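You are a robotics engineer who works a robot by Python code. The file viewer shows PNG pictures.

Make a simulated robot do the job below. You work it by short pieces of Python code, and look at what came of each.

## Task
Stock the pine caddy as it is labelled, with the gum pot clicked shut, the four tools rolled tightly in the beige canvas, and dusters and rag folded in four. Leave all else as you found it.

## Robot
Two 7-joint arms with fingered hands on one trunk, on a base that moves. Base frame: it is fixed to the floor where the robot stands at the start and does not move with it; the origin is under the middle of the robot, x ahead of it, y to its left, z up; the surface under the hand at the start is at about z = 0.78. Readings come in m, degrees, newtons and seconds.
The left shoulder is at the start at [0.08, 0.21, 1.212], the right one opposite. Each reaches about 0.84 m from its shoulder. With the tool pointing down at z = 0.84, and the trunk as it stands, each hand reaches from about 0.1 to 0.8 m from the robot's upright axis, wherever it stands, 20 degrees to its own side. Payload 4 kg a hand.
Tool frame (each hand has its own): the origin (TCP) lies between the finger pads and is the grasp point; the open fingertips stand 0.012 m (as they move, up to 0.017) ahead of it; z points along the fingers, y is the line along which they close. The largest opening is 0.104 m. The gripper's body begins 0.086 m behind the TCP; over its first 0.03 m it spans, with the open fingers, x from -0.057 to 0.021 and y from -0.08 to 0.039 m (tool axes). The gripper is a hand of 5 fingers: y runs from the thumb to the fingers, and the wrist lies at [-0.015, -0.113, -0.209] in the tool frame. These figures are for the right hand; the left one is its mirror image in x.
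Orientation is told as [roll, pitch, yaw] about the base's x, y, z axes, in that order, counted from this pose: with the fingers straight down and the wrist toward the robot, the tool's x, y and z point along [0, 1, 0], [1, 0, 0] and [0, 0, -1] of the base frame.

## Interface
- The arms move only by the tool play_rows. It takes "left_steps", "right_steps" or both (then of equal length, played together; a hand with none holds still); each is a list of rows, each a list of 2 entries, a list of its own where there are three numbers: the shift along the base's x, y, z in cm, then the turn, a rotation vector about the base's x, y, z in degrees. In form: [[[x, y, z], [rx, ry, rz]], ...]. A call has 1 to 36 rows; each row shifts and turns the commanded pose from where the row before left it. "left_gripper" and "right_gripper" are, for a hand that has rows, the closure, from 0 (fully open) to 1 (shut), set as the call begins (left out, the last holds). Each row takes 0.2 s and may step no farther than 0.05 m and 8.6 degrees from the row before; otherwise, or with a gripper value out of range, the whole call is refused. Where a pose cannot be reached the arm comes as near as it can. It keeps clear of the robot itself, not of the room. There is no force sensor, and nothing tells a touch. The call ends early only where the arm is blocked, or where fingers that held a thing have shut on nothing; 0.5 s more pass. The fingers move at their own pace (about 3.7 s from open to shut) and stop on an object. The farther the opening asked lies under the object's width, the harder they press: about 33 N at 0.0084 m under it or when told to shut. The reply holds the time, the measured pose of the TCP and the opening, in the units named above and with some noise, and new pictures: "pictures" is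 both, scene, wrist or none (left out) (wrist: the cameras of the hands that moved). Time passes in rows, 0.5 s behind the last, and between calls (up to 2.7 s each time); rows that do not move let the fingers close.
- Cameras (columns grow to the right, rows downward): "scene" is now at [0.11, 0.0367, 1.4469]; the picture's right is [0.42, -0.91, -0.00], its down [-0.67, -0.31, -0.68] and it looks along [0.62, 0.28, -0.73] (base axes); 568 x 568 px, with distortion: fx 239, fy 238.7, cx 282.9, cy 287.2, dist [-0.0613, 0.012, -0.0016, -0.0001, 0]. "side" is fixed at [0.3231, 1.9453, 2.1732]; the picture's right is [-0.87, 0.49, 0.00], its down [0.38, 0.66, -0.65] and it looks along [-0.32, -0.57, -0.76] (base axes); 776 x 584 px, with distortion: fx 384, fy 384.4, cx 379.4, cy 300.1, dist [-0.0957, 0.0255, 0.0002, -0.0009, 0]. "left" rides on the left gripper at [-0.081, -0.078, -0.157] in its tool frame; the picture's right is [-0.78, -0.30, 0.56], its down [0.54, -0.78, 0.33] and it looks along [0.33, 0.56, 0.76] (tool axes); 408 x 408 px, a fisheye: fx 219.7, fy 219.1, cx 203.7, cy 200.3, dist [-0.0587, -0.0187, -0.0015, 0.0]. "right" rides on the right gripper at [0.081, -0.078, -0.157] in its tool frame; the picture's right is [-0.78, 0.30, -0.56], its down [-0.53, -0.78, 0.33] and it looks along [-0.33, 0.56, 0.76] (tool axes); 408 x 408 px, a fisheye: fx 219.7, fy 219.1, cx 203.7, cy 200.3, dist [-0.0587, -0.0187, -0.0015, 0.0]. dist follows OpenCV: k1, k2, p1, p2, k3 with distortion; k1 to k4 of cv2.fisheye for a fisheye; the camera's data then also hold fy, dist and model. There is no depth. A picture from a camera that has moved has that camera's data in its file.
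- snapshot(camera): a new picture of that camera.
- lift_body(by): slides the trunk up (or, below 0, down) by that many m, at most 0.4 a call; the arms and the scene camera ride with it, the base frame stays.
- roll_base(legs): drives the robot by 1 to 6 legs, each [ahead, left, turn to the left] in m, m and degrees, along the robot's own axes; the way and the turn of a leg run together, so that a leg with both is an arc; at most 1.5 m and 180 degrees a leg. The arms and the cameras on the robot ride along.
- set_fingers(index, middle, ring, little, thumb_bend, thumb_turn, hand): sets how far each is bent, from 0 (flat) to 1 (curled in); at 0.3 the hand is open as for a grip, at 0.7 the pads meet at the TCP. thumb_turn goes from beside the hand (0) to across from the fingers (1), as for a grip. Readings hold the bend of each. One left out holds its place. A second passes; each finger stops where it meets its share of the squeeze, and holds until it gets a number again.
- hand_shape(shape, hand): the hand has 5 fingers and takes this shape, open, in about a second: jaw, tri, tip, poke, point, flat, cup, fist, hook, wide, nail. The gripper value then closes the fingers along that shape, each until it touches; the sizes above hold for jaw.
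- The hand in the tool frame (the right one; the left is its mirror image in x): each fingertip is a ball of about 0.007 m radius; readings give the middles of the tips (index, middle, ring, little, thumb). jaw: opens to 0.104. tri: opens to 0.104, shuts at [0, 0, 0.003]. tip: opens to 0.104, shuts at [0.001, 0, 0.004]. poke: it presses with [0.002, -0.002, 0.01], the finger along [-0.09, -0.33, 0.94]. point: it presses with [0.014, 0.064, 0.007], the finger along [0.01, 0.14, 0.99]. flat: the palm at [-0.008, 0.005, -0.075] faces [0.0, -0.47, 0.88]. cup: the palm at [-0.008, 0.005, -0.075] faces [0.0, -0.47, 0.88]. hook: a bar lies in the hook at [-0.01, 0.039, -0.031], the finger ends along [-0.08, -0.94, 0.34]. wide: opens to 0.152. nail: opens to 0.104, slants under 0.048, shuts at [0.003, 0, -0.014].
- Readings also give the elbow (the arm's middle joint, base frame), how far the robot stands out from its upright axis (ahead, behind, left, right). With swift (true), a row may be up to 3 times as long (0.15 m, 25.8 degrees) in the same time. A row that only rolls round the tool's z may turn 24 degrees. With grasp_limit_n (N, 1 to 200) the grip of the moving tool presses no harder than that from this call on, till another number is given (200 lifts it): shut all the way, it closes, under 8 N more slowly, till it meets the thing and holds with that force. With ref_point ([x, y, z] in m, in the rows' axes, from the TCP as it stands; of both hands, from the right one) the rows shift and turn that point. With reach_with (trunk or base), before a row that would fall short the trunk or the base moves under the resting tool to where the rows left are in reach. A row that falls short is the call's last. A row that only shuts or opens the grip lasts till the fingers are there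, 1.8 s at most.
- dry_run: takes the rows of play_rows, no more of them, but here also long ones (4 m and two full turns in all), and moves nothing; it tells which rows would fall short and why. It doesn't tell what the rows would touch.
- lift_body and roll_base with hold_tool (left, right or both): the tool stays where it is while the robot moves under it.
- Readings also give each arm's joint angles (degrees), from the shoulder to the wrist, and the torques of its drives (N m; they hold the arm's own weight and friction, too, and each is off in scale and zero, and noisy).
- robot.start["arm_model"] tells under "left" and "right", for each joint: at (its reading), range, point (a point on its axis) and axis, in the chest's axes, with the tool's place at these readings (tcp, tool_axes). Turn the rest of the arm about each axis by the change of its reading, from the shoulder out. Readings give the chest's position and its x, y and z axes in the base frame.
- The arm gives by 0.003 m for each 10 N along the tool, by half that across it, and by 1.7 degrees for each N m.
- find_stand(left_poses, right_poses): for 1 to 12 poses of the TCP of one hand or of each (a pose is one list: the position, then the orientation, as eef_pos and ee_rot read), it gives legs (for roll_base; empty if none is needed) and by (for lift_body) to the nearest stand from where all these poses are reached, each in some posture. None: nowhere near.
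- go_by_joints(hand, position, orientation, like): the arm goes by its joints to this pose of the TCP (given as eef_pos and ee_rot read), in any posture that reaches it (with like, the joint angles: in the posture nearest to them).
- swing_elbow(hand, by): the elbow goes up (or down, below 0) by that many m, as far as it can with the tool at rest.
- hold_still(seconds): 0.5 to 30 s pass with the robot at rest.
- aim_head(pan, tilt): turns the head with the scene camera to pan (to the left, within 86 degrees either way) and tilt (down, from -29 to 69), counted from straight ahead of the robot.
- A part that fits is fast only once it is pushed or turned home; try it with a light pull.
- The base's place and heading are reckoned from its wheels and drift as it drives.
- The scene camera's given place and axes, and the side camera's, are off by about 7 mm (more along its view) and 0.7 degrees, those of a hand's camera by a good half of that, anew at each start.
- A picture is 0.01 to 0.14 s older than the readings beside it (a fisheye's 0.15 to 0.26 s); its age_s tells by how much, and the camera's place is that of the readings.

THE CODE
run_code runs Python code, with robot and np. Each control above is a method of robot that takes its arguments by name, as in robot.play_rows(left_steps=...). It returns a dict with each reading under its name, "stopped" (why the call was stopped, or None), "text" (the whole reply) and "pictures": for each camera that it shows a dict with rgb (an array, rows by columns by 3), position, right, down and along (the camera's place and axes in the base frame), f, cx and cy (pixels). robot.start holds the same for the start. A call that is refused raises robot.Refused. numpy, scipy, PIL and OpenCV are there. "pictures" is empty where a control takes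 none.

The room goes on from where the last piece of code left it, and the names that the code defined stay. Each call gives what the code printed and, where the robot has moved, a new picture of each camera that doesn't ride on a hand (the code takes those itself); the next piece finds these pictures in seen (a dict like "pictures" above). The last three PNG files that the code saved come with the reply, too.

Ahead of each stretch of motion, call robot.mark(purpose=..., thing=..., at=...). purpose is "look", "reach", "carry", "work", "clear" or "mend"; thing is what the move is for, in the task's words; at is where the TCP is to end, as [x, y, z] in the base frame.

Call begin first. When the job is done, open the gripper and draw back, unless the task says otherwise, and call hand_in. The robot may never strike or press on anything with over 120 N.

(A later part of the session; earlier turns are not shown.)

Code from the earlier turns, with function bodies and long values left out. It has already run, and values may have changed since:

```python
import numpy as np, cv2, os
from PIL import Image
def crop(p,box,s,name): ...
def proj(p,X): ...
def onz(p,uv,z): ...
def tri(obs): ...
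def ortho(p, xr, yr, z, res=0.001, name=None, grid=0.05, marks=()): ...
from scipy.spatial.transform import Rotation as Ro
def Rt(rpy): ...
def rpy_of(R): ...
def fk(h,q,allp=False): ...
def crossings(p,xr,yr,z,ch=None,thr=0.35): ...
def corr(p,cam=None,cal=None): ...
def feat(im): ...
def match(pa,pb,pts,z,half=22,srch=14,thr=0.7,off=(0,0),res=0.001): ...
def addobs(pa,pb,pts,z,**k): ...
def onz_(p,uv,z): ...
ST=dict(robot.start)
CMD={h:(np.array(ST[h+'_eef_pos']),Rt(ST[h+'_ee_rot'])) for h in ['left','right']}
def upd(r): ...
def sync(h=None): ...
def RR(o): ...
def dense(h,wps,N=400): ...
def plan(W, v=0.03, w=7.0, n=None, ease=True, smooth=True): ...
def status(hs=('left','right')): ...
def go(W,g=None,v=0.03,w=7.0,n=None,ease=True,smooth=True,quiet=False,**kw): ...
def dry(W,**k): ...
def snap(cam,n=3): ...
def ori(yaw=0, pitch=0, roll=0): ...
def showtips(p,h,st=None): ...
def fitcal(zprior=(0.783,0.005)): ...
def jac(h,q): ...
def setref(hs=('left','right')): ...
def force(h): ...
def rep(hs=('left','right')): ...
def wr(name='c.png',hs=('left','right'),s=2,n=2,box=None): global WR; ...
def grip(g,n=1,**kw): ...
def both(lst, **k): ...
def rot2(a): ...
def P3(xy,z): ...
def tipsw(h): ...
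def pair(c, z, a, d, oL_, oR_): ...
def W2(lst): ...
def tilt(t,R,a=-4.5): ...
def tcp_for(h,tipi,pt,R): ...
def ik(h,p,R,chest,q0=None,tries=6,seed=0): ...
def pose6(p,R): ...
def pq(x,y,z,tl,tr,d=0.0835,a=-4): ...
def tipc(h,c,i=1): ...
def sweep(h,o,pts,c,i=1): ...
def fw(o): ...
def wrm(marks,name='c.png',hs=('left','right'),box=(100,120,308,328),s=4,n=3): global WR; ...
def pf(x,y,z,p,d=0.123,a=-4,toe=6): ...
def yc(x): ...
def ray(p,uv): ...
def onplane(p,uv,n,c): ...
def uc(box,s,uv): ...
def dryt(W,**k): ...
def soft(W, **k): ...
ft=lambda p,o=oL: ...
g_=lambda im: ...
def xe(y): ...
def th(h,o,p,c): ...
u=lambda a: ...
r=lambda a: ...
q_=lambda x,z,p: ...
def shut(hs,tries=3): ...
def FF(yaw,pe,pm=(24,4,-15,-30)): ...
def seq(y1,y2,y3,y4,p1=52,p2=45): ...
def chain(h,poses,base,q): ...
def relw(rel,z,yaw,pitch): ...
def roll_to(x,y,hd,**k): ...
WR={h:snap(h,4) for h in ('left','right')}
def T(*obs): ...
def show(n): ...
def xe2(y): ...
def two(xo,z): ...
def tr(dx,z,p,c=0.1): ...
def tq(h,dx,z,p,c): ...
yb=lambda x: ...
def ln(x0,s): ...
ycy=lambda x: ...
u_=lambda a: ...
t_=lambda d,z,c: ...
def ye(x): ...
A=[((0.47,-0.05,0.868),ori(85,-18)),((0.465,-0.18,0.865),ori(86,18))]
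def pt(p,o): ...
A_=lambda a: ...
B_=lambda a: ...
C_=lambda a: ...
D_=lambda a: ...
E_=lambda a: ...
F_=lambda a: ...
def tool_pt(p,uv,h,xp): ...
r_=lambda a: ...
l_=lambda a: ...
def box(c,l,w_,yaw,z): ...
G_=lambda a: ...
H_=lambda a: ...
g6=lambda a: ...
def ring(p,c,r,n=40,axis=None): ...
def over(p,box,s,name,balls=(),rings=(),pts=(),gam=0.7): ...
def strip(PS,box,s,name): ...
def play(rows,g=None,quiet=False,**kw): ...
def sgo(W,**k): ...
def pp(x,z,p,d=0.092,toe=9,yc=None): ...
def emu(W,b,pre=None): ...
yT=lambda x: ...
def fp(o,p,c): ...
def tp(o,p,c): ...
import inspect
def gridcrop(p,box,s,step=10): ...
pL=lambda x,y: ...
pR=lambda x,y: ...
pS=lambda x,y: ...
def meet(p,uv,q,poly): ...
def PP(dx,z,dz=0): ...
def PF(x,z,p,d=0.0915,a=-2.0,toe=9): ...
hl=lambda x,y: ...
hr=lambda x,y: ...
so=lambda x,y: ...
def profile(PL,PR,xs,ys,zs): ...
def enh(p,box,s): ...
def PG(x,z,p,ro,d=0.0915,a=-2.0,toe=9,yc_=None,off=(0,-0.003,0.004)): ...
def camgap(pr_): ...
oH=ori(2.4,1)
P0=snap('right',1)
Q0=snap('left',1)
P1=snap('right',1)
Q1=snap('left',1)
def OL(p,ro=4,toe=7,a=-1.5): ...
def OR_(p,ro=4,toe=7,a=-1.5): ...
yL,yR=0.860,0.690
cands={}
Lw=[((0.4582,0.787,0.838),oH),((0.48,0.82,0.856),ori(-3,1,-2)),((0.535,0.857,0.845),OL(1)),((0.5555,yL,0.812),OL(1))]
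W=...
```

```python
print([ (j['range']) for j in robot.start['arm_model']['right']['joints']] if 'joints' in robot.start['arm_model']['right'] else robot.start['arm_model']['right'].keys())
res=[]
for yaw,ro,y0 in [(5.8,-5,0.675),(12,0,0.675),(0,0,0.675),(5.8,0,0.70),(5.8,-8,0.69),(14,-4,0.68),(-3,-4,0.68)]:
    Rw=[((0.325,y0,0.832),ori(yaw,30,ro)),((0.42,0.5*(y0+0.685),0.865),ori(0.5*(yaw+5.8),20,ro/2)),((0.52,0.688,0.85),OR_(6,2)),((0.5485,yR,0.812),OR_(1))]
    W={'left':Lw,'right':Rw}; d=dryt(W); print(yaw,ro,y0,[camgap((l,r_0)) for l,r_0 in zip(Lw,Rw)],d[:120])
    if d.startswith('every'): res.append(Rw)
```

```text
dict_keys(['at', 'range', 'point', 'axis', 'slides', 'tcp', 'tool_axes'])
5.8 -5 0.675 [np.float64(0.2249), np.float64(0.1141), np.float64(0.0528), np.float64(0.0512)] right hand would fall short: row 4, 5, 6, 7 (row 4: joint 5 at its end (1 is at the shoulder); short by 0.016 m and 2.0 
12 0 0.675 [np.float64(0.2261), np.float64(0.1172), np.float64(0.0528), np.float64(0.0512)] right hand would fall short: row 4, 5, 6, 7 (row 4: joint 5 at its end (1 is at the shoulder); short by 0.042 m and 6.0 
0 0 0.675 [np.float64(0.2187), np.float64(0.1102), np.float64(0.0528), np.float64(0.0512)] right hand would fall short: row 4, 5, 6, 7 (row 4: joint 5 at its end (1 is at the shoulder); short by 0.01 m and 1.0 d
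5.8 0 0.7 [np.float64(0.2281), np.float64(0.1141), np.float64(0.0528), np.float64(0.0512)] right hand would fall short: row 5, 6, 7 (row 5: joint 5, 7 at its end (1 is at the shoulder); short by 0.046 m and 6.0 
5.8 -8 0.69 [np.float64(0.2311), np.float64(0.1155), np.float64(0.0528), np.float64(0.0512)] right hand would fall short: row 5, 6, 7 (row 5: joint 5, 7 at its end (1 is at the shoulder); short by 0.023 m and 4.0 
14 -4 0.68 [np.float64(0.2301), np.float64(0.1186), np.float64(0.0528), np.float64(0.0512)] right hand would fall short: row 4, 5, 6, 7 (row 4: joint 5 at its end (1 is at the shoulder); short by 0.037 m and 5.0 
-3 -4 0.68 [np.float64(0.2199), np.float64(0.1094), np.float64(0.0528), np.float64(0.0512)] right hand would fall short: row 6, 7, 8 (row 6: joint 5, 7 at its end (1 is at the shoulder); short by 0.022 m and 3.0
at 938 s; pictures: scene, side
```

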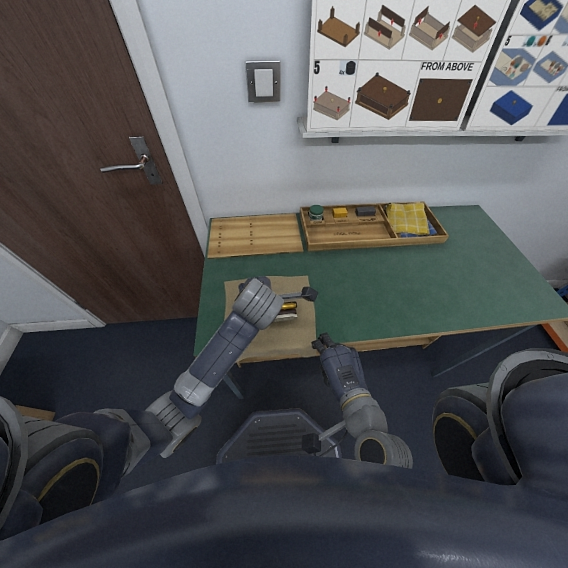

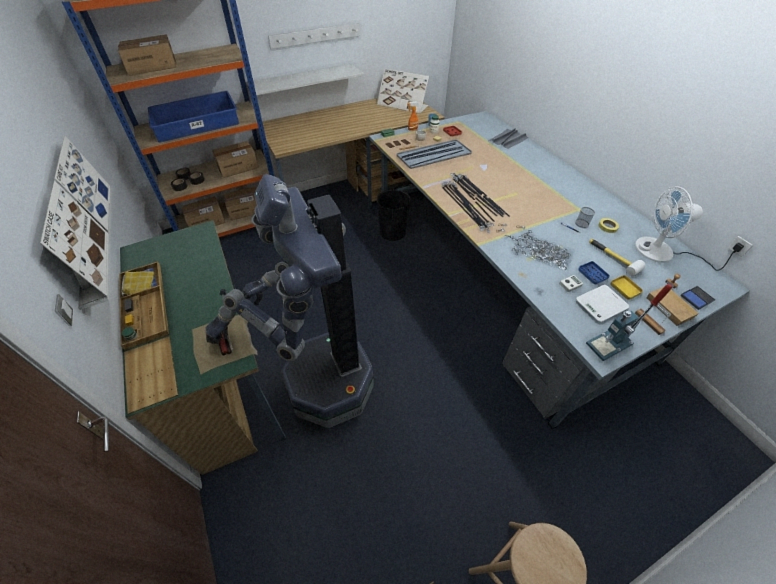

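```python
print(robot.start['arm_model']['right']['range'])
res=[]
for x0,z0,yaw,p0,ro,y0 in [(0.305,0.822,5.8,20,0,0.668),(0.305,0.822,0,20,0,0.668),(0.31,0.825,0,18,-4,0.675),(0.305,0.82,5.8,14,0,0.675),(0.31,0.825,-4,22,-6,0.675),(0.31,0.825,10,18,4,0.668),(0.32,0.825,-8,24,0,0.69)]:
    Rw=[((x0,y0,z0),ori(yaw,p0,ro)),((0.41,0.5*(y0+0.685),0.862),ori(0.5*(yaw+5.8),10,ro/2)),((0.52,0.688,0.85),OR_(3,2)),((0.5485,yR,0.812),OR_(1))]
    W={'left':Lw,'right':Rw}; d=dryt(W); print(x0,z0,yaw,p0,ro,y0,[float(camgap((l,r_0))) for l,r_0 in zip(Lw,Rw)],d[:120])
    if d.startswith('every'): res.append(Rw)
```

```text
[[-107.0, 107.0], [-66.0, 124.0], [-147.0, 147.0], [2.0, 147.0], [-164.0, 164.0], [-115.0, 115.0], [-172.0, 172.0]]
0.305 0.822 5.8 20 0 0.668 [0.219, 0.0978, 0.0484, 0.0512] right hand would fall short: row 4, 5, 6, 7, 8, 9 (row 4: joint 5 at its end (1 is at the shoulder); short by 0.009 m an
0.305 0.822 0 20 0 0.668 [0.2142, 0.0942, 0.0484, 0.0512] right hand would fall short: row 5, 6, 7, 8, 9 (row 5: joint 5 at its end (1 is at the shoulder); short by 0.008 m and 1
0.31 0.825 0 18 -4 0.675 [0.2081, 0.0951, 0.0484, 0.0512] right hand would fall short: row 6, 7, 8, 9 (row 6: joint 5, 7 at its end (1 is at the shoulder); short by 0.011 m and 1
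0.305 0.82 5.8 14 0 0.675 [0.2055, 0.0978, 0.0484, 0.0512] right hand would fall short: row 6, 7, 8, 9, 10 (row 6: joint 5, 7 at its end (1 is at the shoulder); short by 0.031 m a
0.31 0.825 -4 22 -6 0.675 [0.2155, 0.0933, 0.0484, 0.0512] right hand would fall short: row 7, 8, 9 (row 7: joint 5, 7 at its end (1 is at the shoulder); short by 0.032 m and 3.0 
0.31 0.825 10 18 4 0.668 [0.2094, 0.1004, 0.0484, 0.0512] right hand would fall short: row 4, 5, 6, 7, 8, 9 (row 4: joint 5 at its end (1 is at the shoulder); short by 0.03 m and
0.32 0.825 -8 24 0 0.69 [0.2106, 0.0912, 0.0484, 0.0512] right hand would fall short: row 7, 8, 9 (row 7: joint 5, 7 at its end (1 is at the shoulder); short by 0.037 m and 3.0
at 938 s; pictures: scene, side
```

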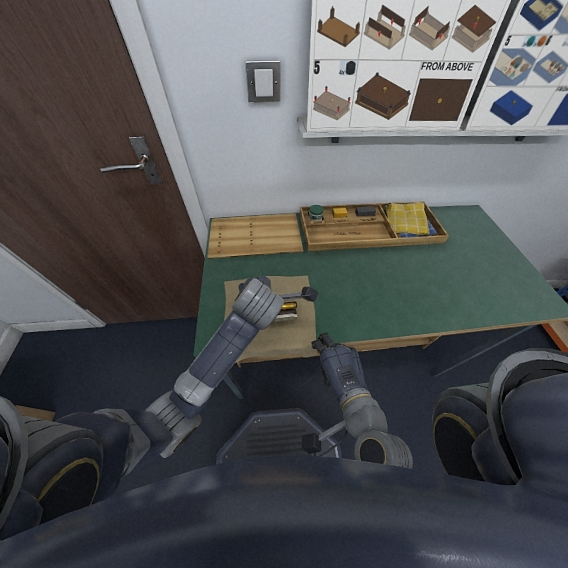

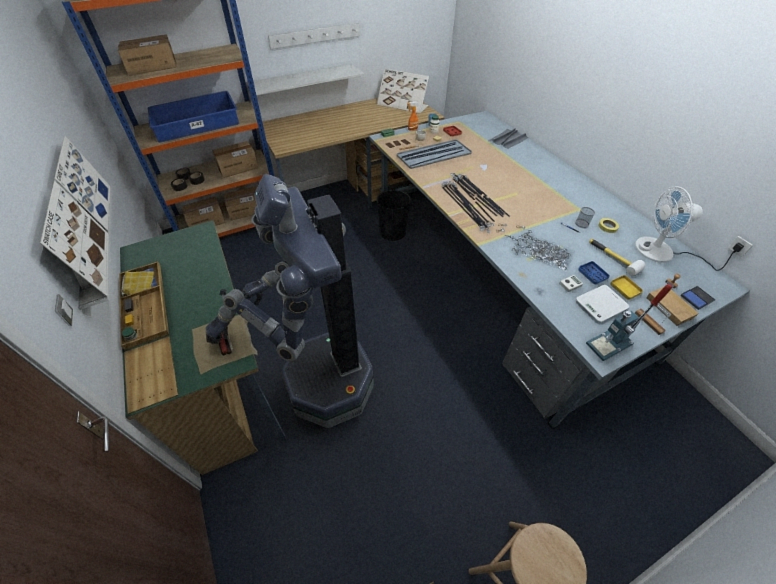

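```python
print(ST['chest position'],ST['robot x, y, heading'])
q0=np.array(ST['right_joint angles']); print(q0)
```

```text
[0.0296, 0.7998, 1.1369] [0.0277, 0.8029, -3.1]
[ -0.8 -66.6 -14.  132.1  34.    3.5 -46.9]
at 938 s; pictures: none, as the robot has not moved
```

```python
b=ST['robot x, y, heading']; Rb=Ro.from_euler('z',b[2],degrees=True).as_matrix(); cp=np.array(ST['chest position'])
def FKW(h,q):
    P_,R_=fk(h,q); return cp+Rb@P_,Rb@R_
def IKW(h,p,R,q0): return ik(h,Rb.T@(np.array(p)-cp),Rb.T@R,(0,0,0),q0=q0,tries=1)
pe,Re=FKW('right',q0); print(pe-CMD['right'][0])
tgt=((0.50,0.686,0.855),OR_(6,2))
e,q1=IKW('right',*tgt,[0,10,-14,100,10,-80,-20]); print(e,q1)
corr_=CMD['right'][0]-pe
pts=[]
for t in np.linspace(0,1,9)[1:]:
    P_,R_=FKW('right',q0+(q1-q0)*t); pts.append((P_+corr_*(1-t),R_)); print(np.round(pts[-1][0],3),np.round(rpy_of(R_),1))
```

```text
[-0.001505    0.00042282  0.00076954]
0.0 [ -6.  16. -13. 114.  -2. -87.  10.]
[0.324 0.701 0.809] [  3.7 -31.9  11.7]
[0.347 0.725 0.801] [  5.7 -30.   16.8]
[0.37  0.739 0.793] [  6.4 -26.8  20.6]
[0.395 0.743 0.79 ] [  6.3 -22.6  22.5]
[0.422 0.738 0.793] [  5.5 -17.8  22.2]
[0.449 0.726 0.804] [  4.3 -13.2  19.4]
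[0.476 0.71  0.824] [ 3.  -9.1 14.2]
[0.499 0.691 0.854] [ 1.7 -6.   6.6]
at 938 s; pictures: none, as the robot has not moved
```

```python
res=[]
Lw5=[((0.4582,0.787,0.826),oH)]+Lw
for dq in [(0,4,0,0,0,-14,0),(0,8,0,0,0,-20,0),(0,6,0,2,-10,-16,10),(0,8,0,4,10,-20,-10),(0,8,0,4,-25,-20,25)]:
    P_,R_=FKW('right',q0+np.array(dq)); P_=P_+corr_
    Rw=[(P_,R_),((0.36,0.68,0.842),ori(5.8,18,0)),((0.43,0.682,0.865),ori(5.8,12,0)),((0.52,0.688,0.85),OR_(3,2)),((0.5485,yR,0.812),OR_(1))]
    W={'left':Lw5,'right':Rw}; d=dryt(W); print(dq,np.round(P_,3),np.round(rpy_of(R_),1),d[:130])
    if d.startswith('every'): res.append(Rw)
```

```text
(0, 4, 0, 0, 0, -14, 0) [0.292 0.705 0.8  ] [  3.6 -26.8  14. ] right hand would fall short: row 5, 6, 7, 8, 9 (row 5: joint 5 at its end (1 is at the shoulder); short by 0.018 m and 1.0 degrees
(0, 8, 0, 0, 0, -20, 0) [0.299 0.718 0.801] [  4.2 -26.7  17.9] right hand would fall short: row 6, 7, 8, 9 (row 6: joint 5 at its end (1 is at the shoulder); short by 0.043 m and 4.0 degrees; a
(0, 6, 0, 2, -10, -16, 10) [0.305 0.699 0.814] [  2.7 -27.8  13.9] right hand would fall short: row 5, 6, 7, 8 (row 5: joint 5, 7 at its end (1 is at the shoulder); short by 0.033 m and 3.0 degrees
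(0, 8, 0, 4, 10, -20, -10) [0.315 0.72  0.843] [  3.6 -32.8  19. ] right hand would fall short: row 6, 7, 8, 9, 10 (row 6: joint 5 at its end (1 is at the shoulder); short by 0.008 m and 1.0 degree
(0, 8, 0, 4, -25, -20, 25) [0.312 0.689 0.819] [  1.5 -26.3  12.9] right hand would fall short: row 4, 5, 6, 7, 8 (row 4: joint 5 at its end (1 is at the shoulder); short by 0.009 m and 1.0 degrees
at 938 s; pictures: scene, side
```

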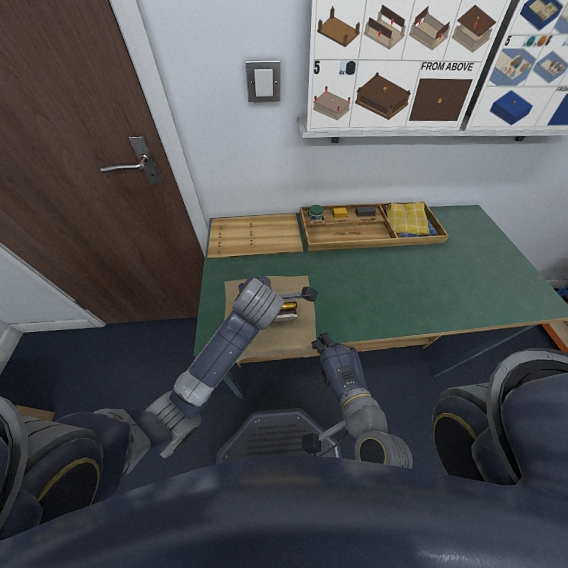

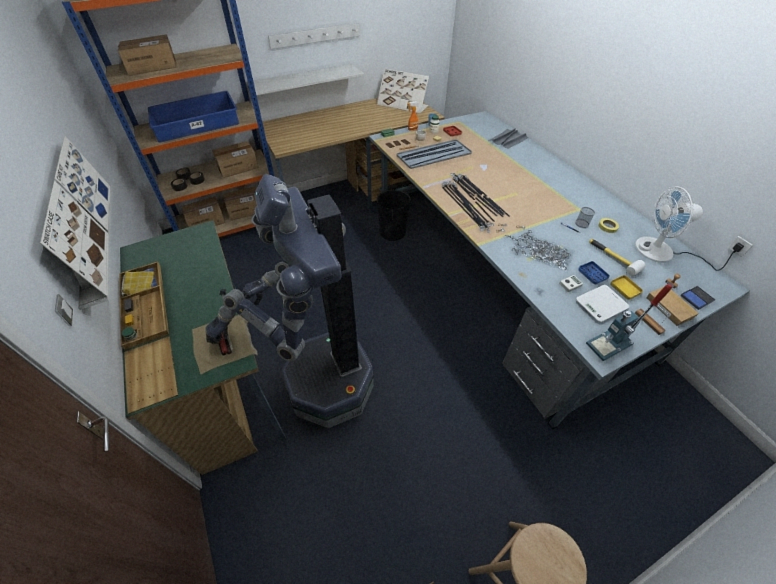

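```python
for tgt in [((0.33,0.665,0.86),ori(5.8,20)),((0.36,0.66,0.87),ori(5.8,22)),((0.34,0.65,0.87),ori(3,25)),((0.40,0.66,0.88),ori(5.8,18))]:
    e,q1=IKW('right',*tgt,[0,-40,-14,135,20,-35,-30]); print(tgt[0],e,q1)
    for t in np.linspace(0,1,6)[1:]:
        P_,R_=FKW('right',q0+(q1-q0)*t); f_=P_+R_@np.array([0,0.027,0.004]); t_b=P_+R_@np.array([0,-0.027,0.003])
        print('  ',np.round(P_,3),'fingers',np.round(f_,3),'thumb',np.round(t_b,3))
```

```text
(0.33, 0.665, 0.86) 0.13 [  2. -47. -23. 145. -19. -43.   3.]
   [0.31  0.695 0.833] fingers [0.335 0.699 0.844] thumb [0.289 0.691 0.816]
   [0.316 0.708 0.841] fingers [0.341 0.714 0.851] thumb [0.295 0.703 0.825]
   [0.321 0.707 0.847] fingers [0.346 0.713 0.855] thumb [0.299 0.702 0.832]
   [0.326 0.693 0.852] fingers [0.352 0.699 0.859] thumb [0.302 0.689 0.838]
   [0.33  0.668 0.859] fingers [0.357 0.671 0.865] thumb [0.306 0.666 0.847]
(0.36, 0.66, 0.87) 0.0 [ 15. -40. -28. 144.  -9. -48. -10.]
   [0.319 0.694 0.836] fingers [0.343 0.698 0.847] thumb [0.298 0.69  0.819]
   [0.334 0.706 0.849] fingers [0.359 0.711 0.86 ] thumb [0.313 0.701 0.832]
   [0.346 0.704 0.858] fingers [0.371 0.71  0.868] thumb [0.324 0.7   0.842]
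   [0.355 0.69  0.865] fingers [0.38  0.695 0.874] thumb [0.332 0.686 0.851]
   [0.36  0.664 0.873] fingers [0.387 0.667 0.879] thumb [0.337 0.662 0.86 ]
(0.34, 0.65, 0.87) 0.0 [ 19. -55. -25. 145.  -2. -32. -21.]
   [0.312 0.68  0.834] fingers [0.337 0.683 0.845] thumb [0.291 0.677 0.817]
   [0.324 0.684 0.847] fingers [0.348 0.687 0.857] thumb [0.302 0.681 0.83 ]
   [0.333 0.679 0.857] fingers [0.358 0.683 0.867] thumb [0.311 0.677 0.84 ]
   [0.339 0.668 0.865] fingers [0.364 0.67  0.874] thumb [0.316 0.666 0.849]
   [0.342 0.649 0.871] fingers [0.368 0.65  0.879] thumb [0.319 0.648 0.857]
(0.4, 0.66, 0.88) 0.0 [  6. -15. -23. 140. -10. -71.   3.]
   [0.329 0.705 0.834] fingers [0.353 0.711 0.846] thumb [0.309 0.701 0.817]
   [0.351 0.722 0.845] fingers [0.375 0.729 0.856] thumb [0.33  0.716 0.829]
   [0.37  0.718 0.854] fingers [0.395 0.726 0.862] thumb [0.348 0.711 0.839]
   [0.387 0.695 0.864] fingers [0.413 0.701 0.87 ] thumb [0.364 0.689 0.851]
   [0.4   0.658 0.881] fingers [0.427 0.661 0.885] thumb [0.375 0.656 0.87 ]
at 938 s; pictures: none, as the robot has not moved
```

```python
res=[]
for p0,p1,y0,z0,yaw in [(22,10,0.66,0.812,5.8),(28,18,0.66,0.812,5.8),(18,5,0.66,0.812,5.8),(24,12,0.665,0.808,10),(24,12,0.655,0.81,0),(32,25,0.66,0.815,5.8)]:
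    Rw=[((0.345,y0,z0),ori(yaw,p0,0)),((0.43,y0,z0+0.005),ori(yaw,p1,0)),((0.525,0.675,0.825),OR_(3,2)),((0.5485,yR,0.812),OR_(1))]
    W={'left':Lw,'right':Rw}; d=dryt(W); print(p0,p1,y0,z0,yaw,d[:130])
    if d.startswith('every'): res.append(Rw)
```

```text
22 10 0.66 0.812 5.8 right hand would fall short: row 3, 4, 5, 6, 7 (row 3: joint 5 at its end (1 is at the shoulder); short by 0.011 m and 3.0 degrees
28 18 0.66 0.812 5.8 right hand would fall short: row 3, 4, 5, 6 (row 3: joint 5 at its end (1 is at the shoulder); short by 0.01 m and 2.0 degrees; an
18 5 0.66 0.812 5.8 right hand would fall short: row 3, 4, 5, 6, 7 (row 3: joint 5 at its end (1 is at the shoulder); short by 0.02 m and 3.0 degrees;
24 12 0.665 0.808 10 right hand would fall short: row 3, 4, 5, 6, 7 (row 3: joint 1, 5 at its end (1 is at the shoulder); short by 0.017 m and 2.0 degr
24 12 0.655 0.81 0 right hand would fall short: row 4, 5, 6 (row 4: joint 5, 7 at its end (1 is at the shoulder); short by 0.021 m and 3.0 degrees; a
32 25 0.66 0.815 5.8 right hand would fall short: row 4, 5, 6, 7 (row 4: joint 5 at its end (1 is at the shoulder); short by 0.019 m and 4.0 degrees; a
at 938 s; pictures: scene, side
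```

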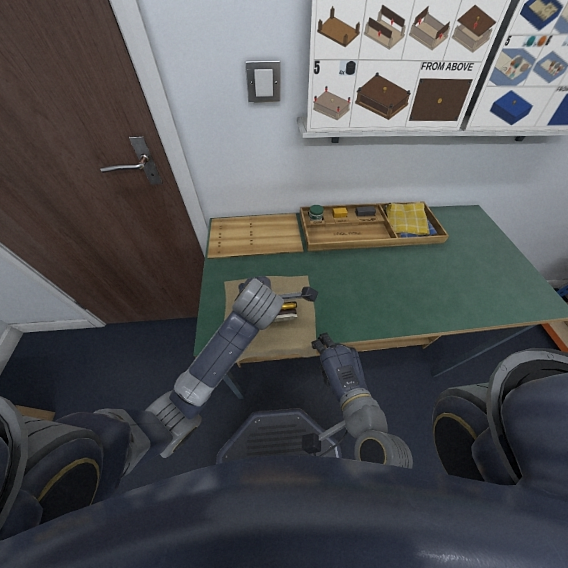

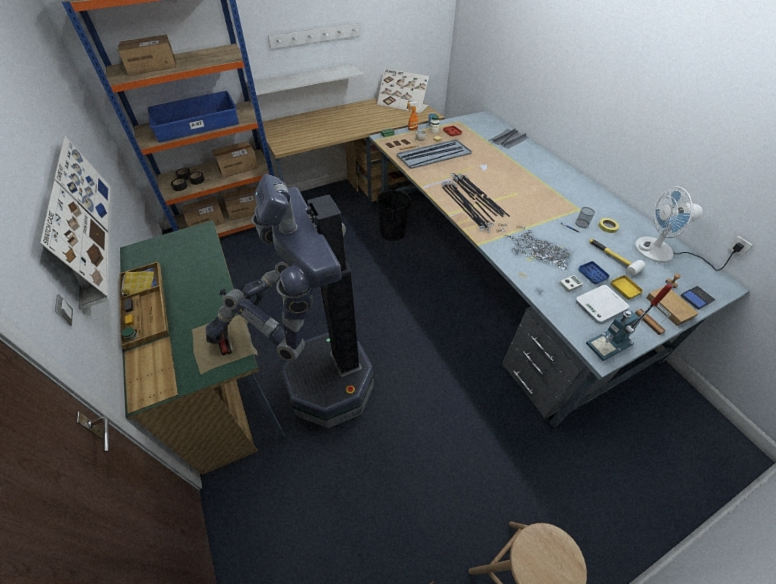

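```python
robot.mark(purpose='reach',thing='beige canvas',at=[0.5555,yL,0.812])
sgo({'left':Lw},v=0.03,w=7,quiet=True)
robot.mark(purpose='reach',thing='beige canvas',at=[0.5485,yR,0.812])
Rt_=ori(5.8,18)
upd(robot.go_by_joints(hand='right',position=[0.40,0.66,0.88],orientation=[float(v) for v in rpy_of(Rt_)],like=[6,-15,-23,140,-10,-71,3])); print(ST['stopped']); sync('right') if 'h' in inspect.signature(sync).parameters or len(inspect.signature(sync).parameters)>0 else sync()
status()
W={'right':[((0.47,0.675,0.872),ori(5.8,9,2)),((0.53,0.688,0.845),OR_(2)),((0.5485,yR,0.812),OR_(1))]}
sgo(W,g={'right':0.765},v=0.03,w=7,quiet=True)
rep()
wr('b.png',n=2)
A=ortho(WR['left'],(0.40,0.62),(0.62,0.93),0.7825,0.0004,grid=0.02); B=ortho(WR['right'],(0.40,0.62),(0.62,0.93),0.7825,0.0004,grid=0.02)
Image.fromarray(np.hstack([A,B])).save('a.png')
for h in ('left','right'): print(np.round(tipsw(h)[[0,1,4]],4))
```

```text
None
left pos [0.5547, 0.8601, 0.8122] rot [-4.1, -0.9, -8.5] gap 0.023 err mm [-0.8  0.1  0.2] q [3.8, 22.0, -21.9, 99.6, 2.6, -82.3, 16.0] tq [-0.16, 9.14, 1.0, 5.48, -0.09, 0.91, -0.02]
right pos [0.4005, 0.6596, 0.88] rot [0.0, -17.9, 5.7] gap 0.0407 err mm [0. 0. 0.] q [6.5, -15.4, -23.9, 140.2, -10.3, -70.9, 2.7] tq [-0.03, 1.08, -0.59, 5.04, 0.01, 1.16, -0.09]
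l cmd z 0.8120 err [-0.7  0.1  0.1] F [-0.5  1.2  0.2] gap 0.023 tipz [  4.    3.8 -56.1 -62.4   2.8] tipy [ 20.4  19.2  -7.7  -7.8 -20.6]
r cmd z 0.8120 err [-0.6 -0.1  0.7] F [  6.1   3.9 -18.7] gap 0.0234 tipz [  3.9   4.2 -55.5 -62.7   3. ] tipy [ 19.   18.3  -6.7  -8.  -20.3]
[[0.5738 0.8492 0.809 ]
 [0.575  0.8649 0.808 ]
 [0.5344 0.8627 0.809 ]]
[[0.5661 0.6992 0.8097]
 [0.5671 0.6828 0.8082]
 [0.5278 0.6877 0.8093]]
at 945 s; pictures: scene, side, b.png, a.png
```

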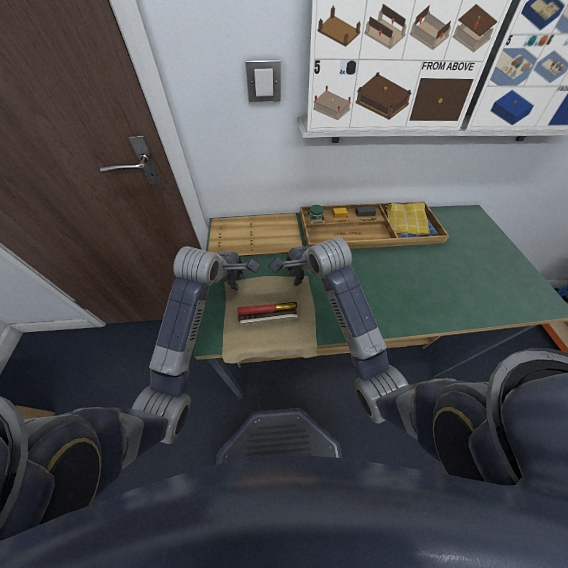

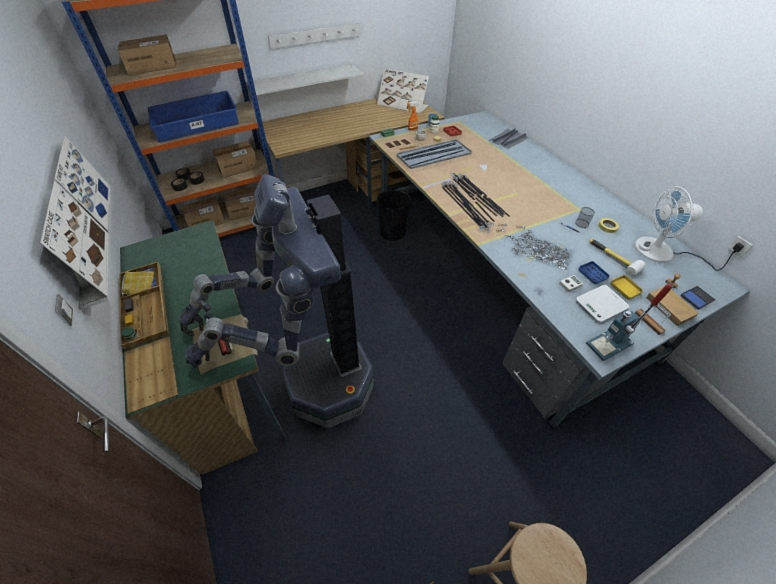

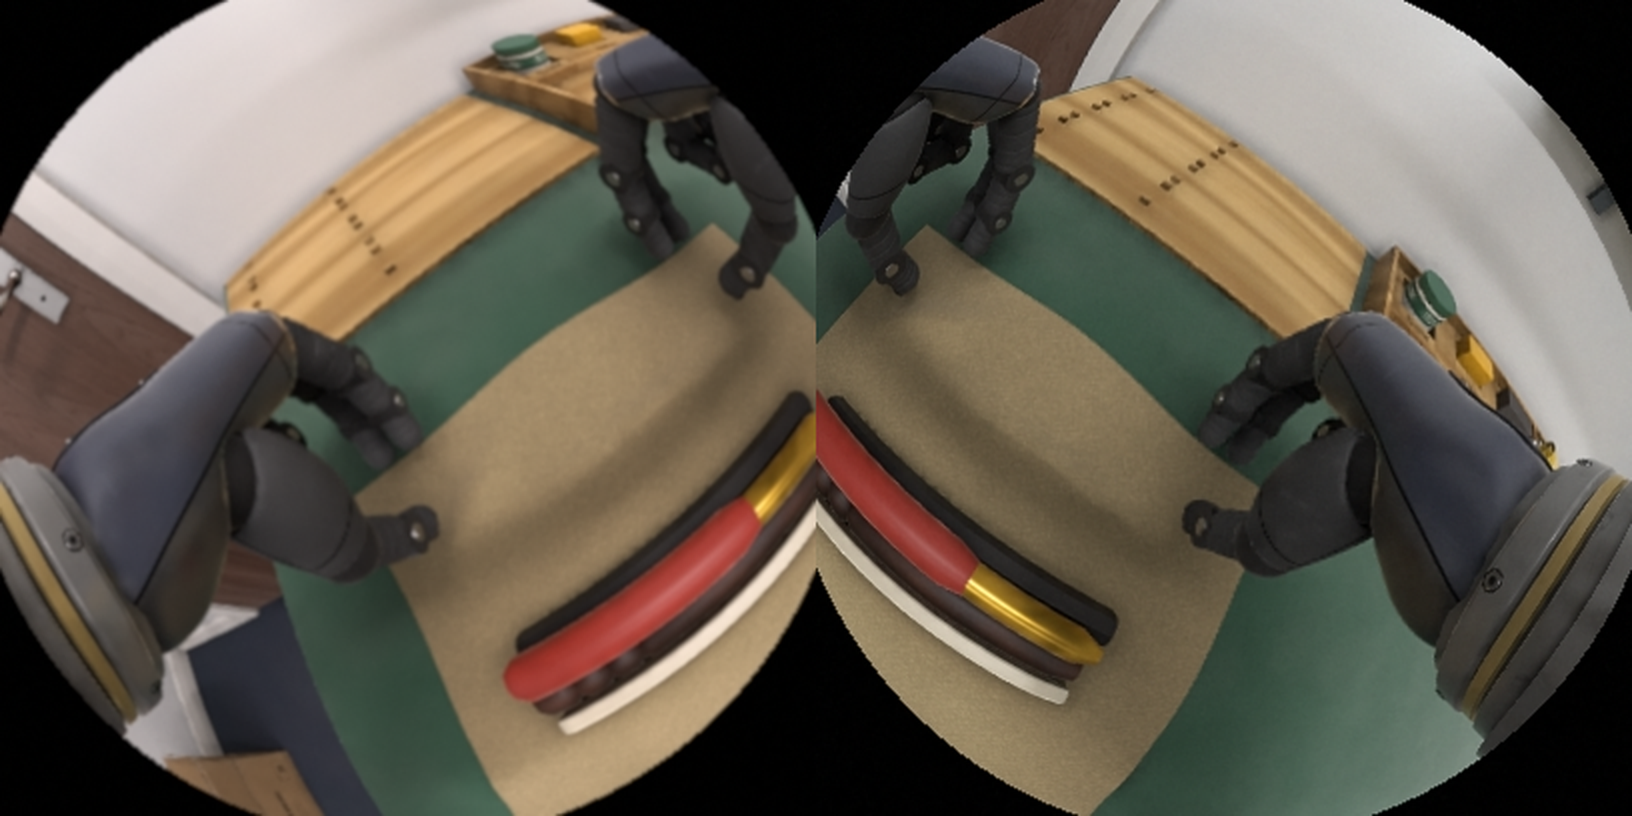

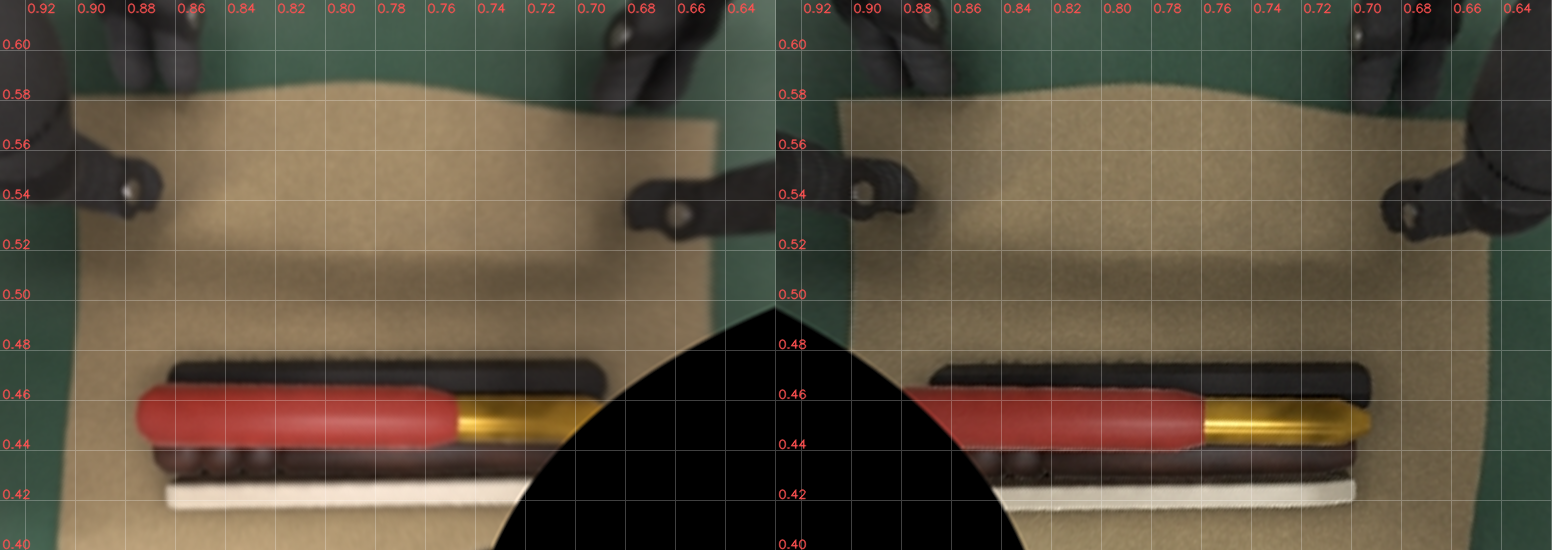

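```python
setref()
xL,xR=0.5585,0.5517
go({'left':[((xL,yL,0.797),OL(1)),((xL,yL,0.7895),OL(1))],'right':[((xR,yR,0.797),OR_(1)),((xR,yR,0.7888),OR_(1))]},v=0.006,quiet=True)
rep()
for h in ('left','right'): print(np.round(tipsw(h)[[0,1,4]],4))
wr('b.png',n=1)
def oo(z=0.7825,name='a.png'):
    A=ortho(WR['left'],(0.40,0.62),(0.62,0.93),z,0.0004,grid=0.02); B=ortho(WR['right'],(0.40,0.62),(0.62,0.93),z,0.0004,grid=0.02)
    Image.fromarray(np.hstack([A,B])).save(name)
oo()
```

```text
l cmd z 0.7895 err [-0.7 -0.1  3.1] F [-0.5 -0.1  4.1] gap 0.0234 tipz [  4.    3.7 -56.1 -62.4   2.8] tipy [ 20.4  19.2  -7.7  -7.8 -20.6]
r cmd z 0.7888 err [-0.3  0.3  4. ] F [-1.  -0.6  6.9] gap 0.0241 tipz [  3.9   4.2 -55.5 -62.7   3. ] tipy [ 19.   18.3  -6.7  -8.  -20.3]
[[0.5769 0.849  0.7896]
 [0.5782 0.8659 0.7886]
 [0.5374 0.8625 0.7894]]
[[0.5697 0.6996 0.7899]
 [0.5706 0.6832 0.7884]
 [0.5313 0.6881 0.7892]]
at 947 s; pictures: scene, side, b.png, a.png
```

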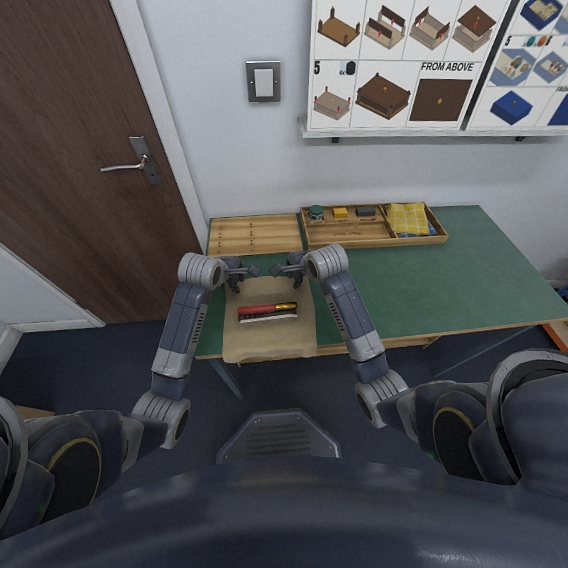

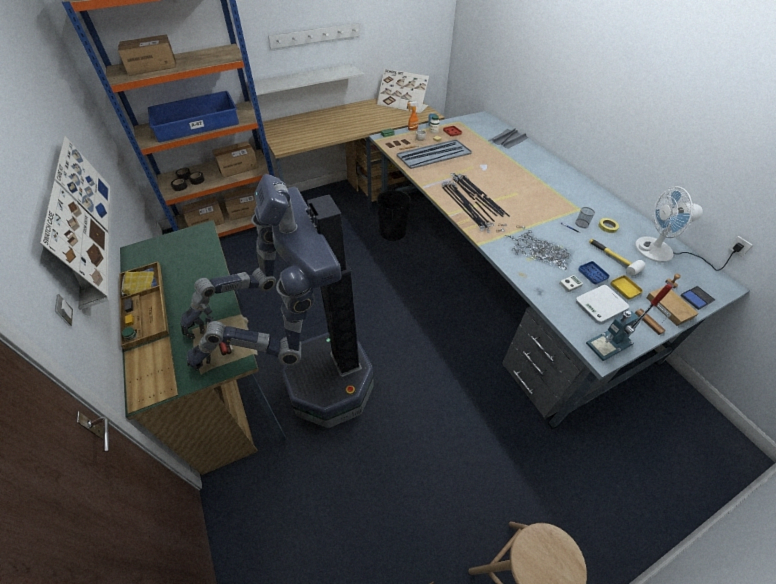

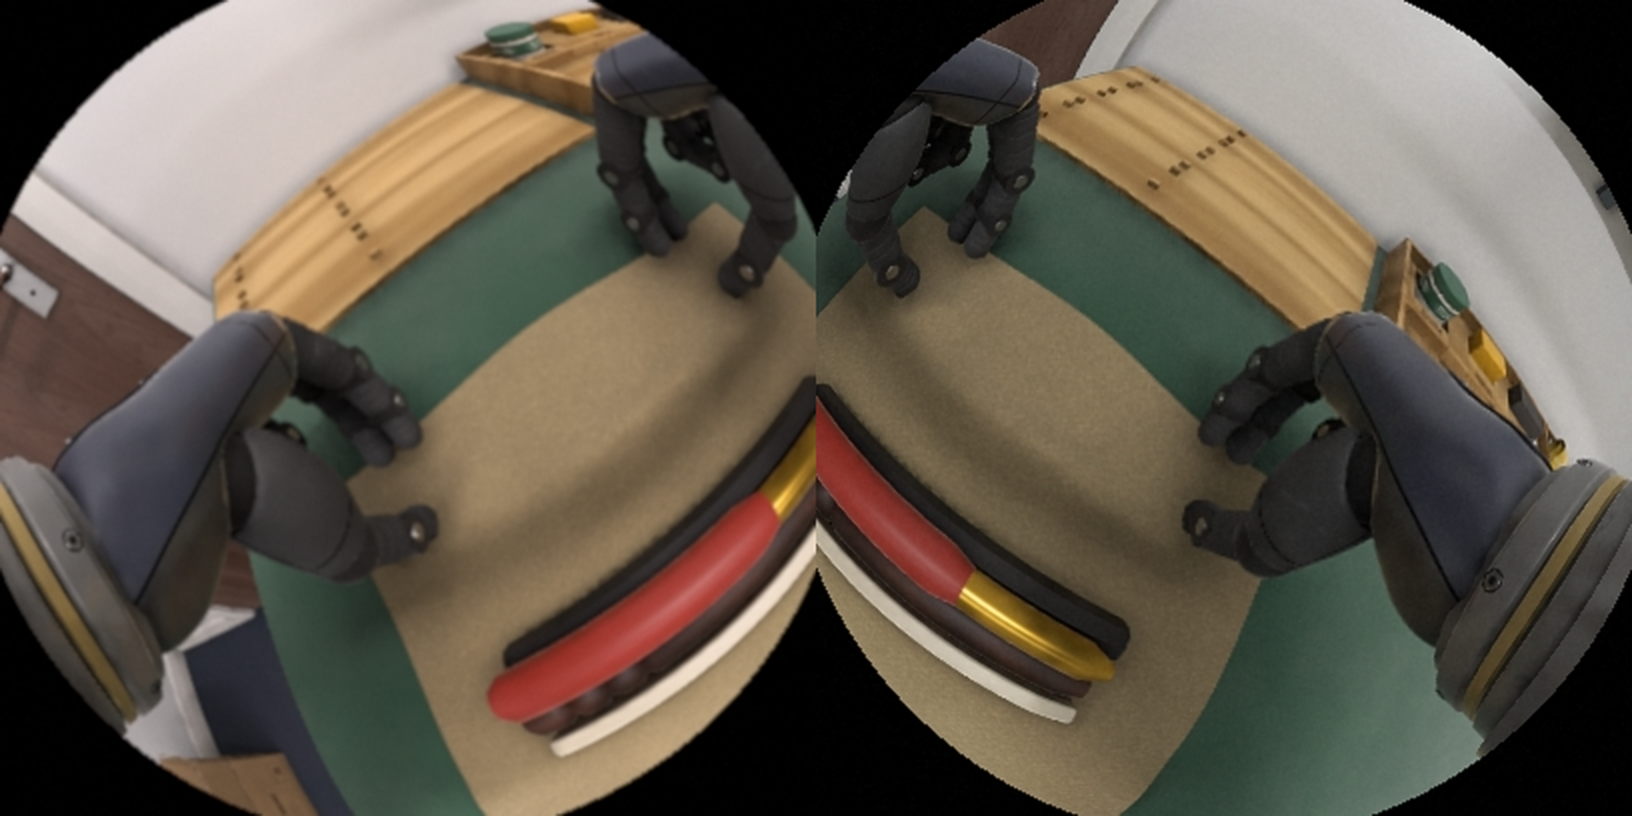

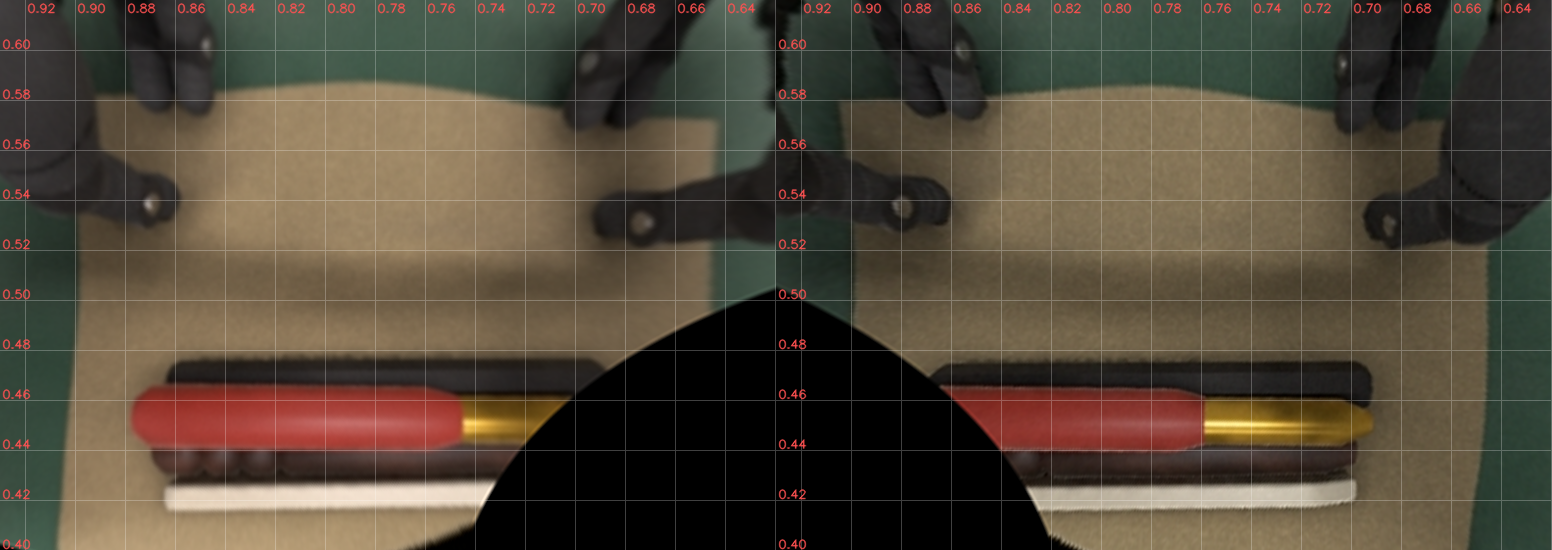

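```python
robot.mark(purpose='reach',thing='beige canvas',at=[xL-0.013,yL+0.002,0.79])
yaxL=OL(1)[:,1]*np.array([1,1,0]); yaxR=OR_(1)[:,1]*np.array([1,1,0])
pL_=np.array([xL,yL,0.7898])-0.013*yaxL; pR_=np.array([xR,yR,0.7898])-0.013*yaxR
soft({'left':[(pL_,OL(1))],'right':[(pR_,OR_(1))]},g={'left':1.0,'right':1.0},n=4,ease=False,quiet=True,grasp_limit_n=14)
rep()
for h in ('left','right'): print(np.round(tipsw(h)[[0,1,4]],4))
wr('b.png',n=1); oo()
```

```text
l cmd z 0.7898 err [ 0.8 -0.6  4. ] F [ 2.2 -0.7  5.6] gap 0.0 tipz [  4.6   5.6 -56.1 -62.4   4.5] tipy [ 4.5  4.8 -7.7 -7.8 -7.1]
r cmd z 0.7898 err [1.1 0.8 3.8] F [2.3 0.8 6.9] gap 0.0 tipz [  5.4   4.1 -55.5 -62.7   4. ] tipy [ 6.2 10.6 -6.7 -8.  -6.7]
[[0.5494 0.8503 0.7901]
 [0.5527 0.8699 0.7876]
 [0.5394 0.8615 0.7892]]
[[0.5452 0.7008 0.7891]
 [0.5514 0.6822 0.7892]
 [0.5332 0.69   0.7895]]
at 950 s; pictures: scene, side, b.png, a.png
```

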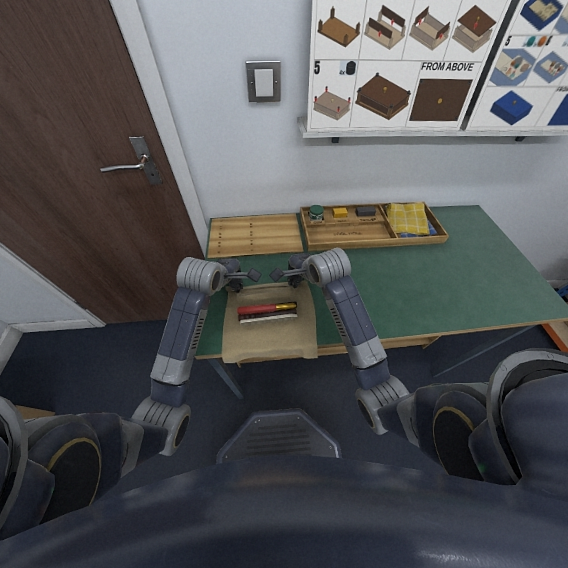

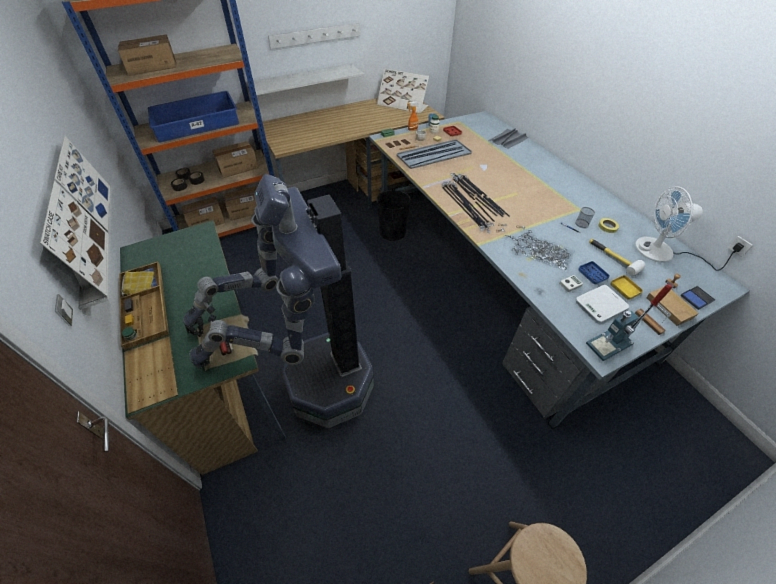

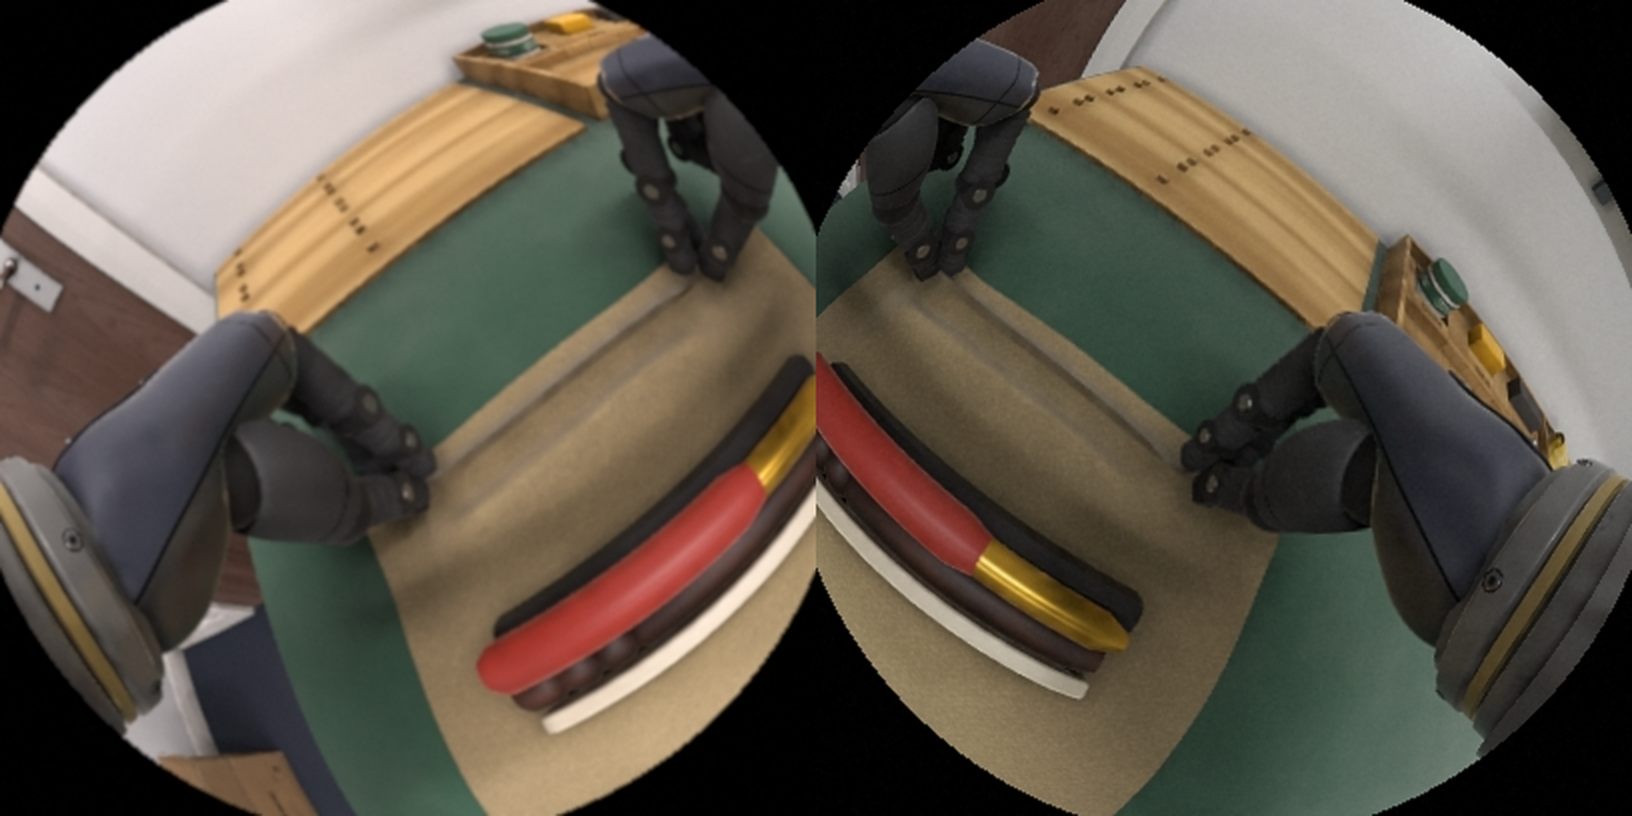

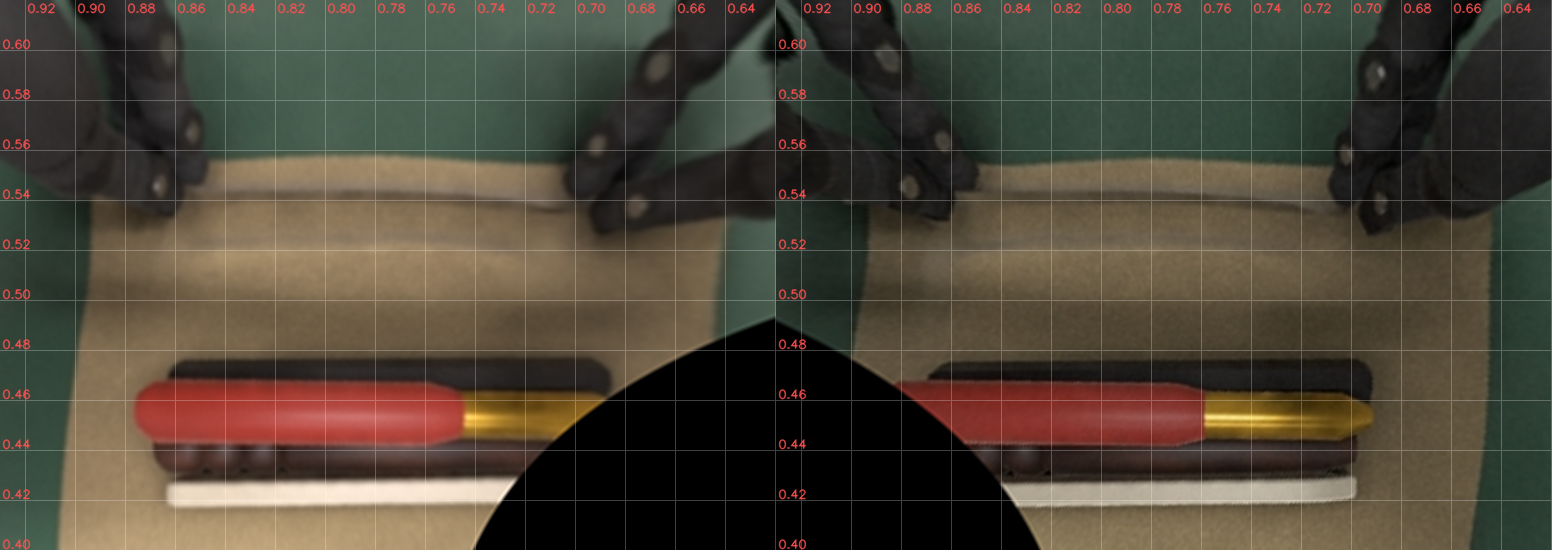

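```python
BL=snap('left',3); BR=snap('right',3)
def enh(p,box,s,lo=25,g=2.0):
    im=np.asarray(p['rgb'])[box[1]:box[3],box[0]:box[2]].astype(float); im=cv2.resize(im,None,fx=s,fy=s,interpolation=cv2.INTER_CUBIC)
    return np.clip((im-lo)*g,0,255).astype(np.uint8)
Image.fromarray(np.hstack([enh(BL,(300,85,408,185),7,15,2.0),enh(BR,(0,85,108,185),7,15,2.2)])).save('a.png')
Image.fromarray(np.hstack([enh(BL,(170,190,278,290),7,15,2.0),enh(BR,(130,190,238,290),7,15,2.2)])).save('b.png')
D5=snap('side',4); S=snap('scene',3)
Image.fromarray(np.hstack([enh(D5,(180,320,250,390),10,10,1.5),enh(S,(205,255,335,345),70/9,10,1.5)[:700]])).save('c.png')
```

```text
at 950 s; pictures: a.png, b.png, c.png
```

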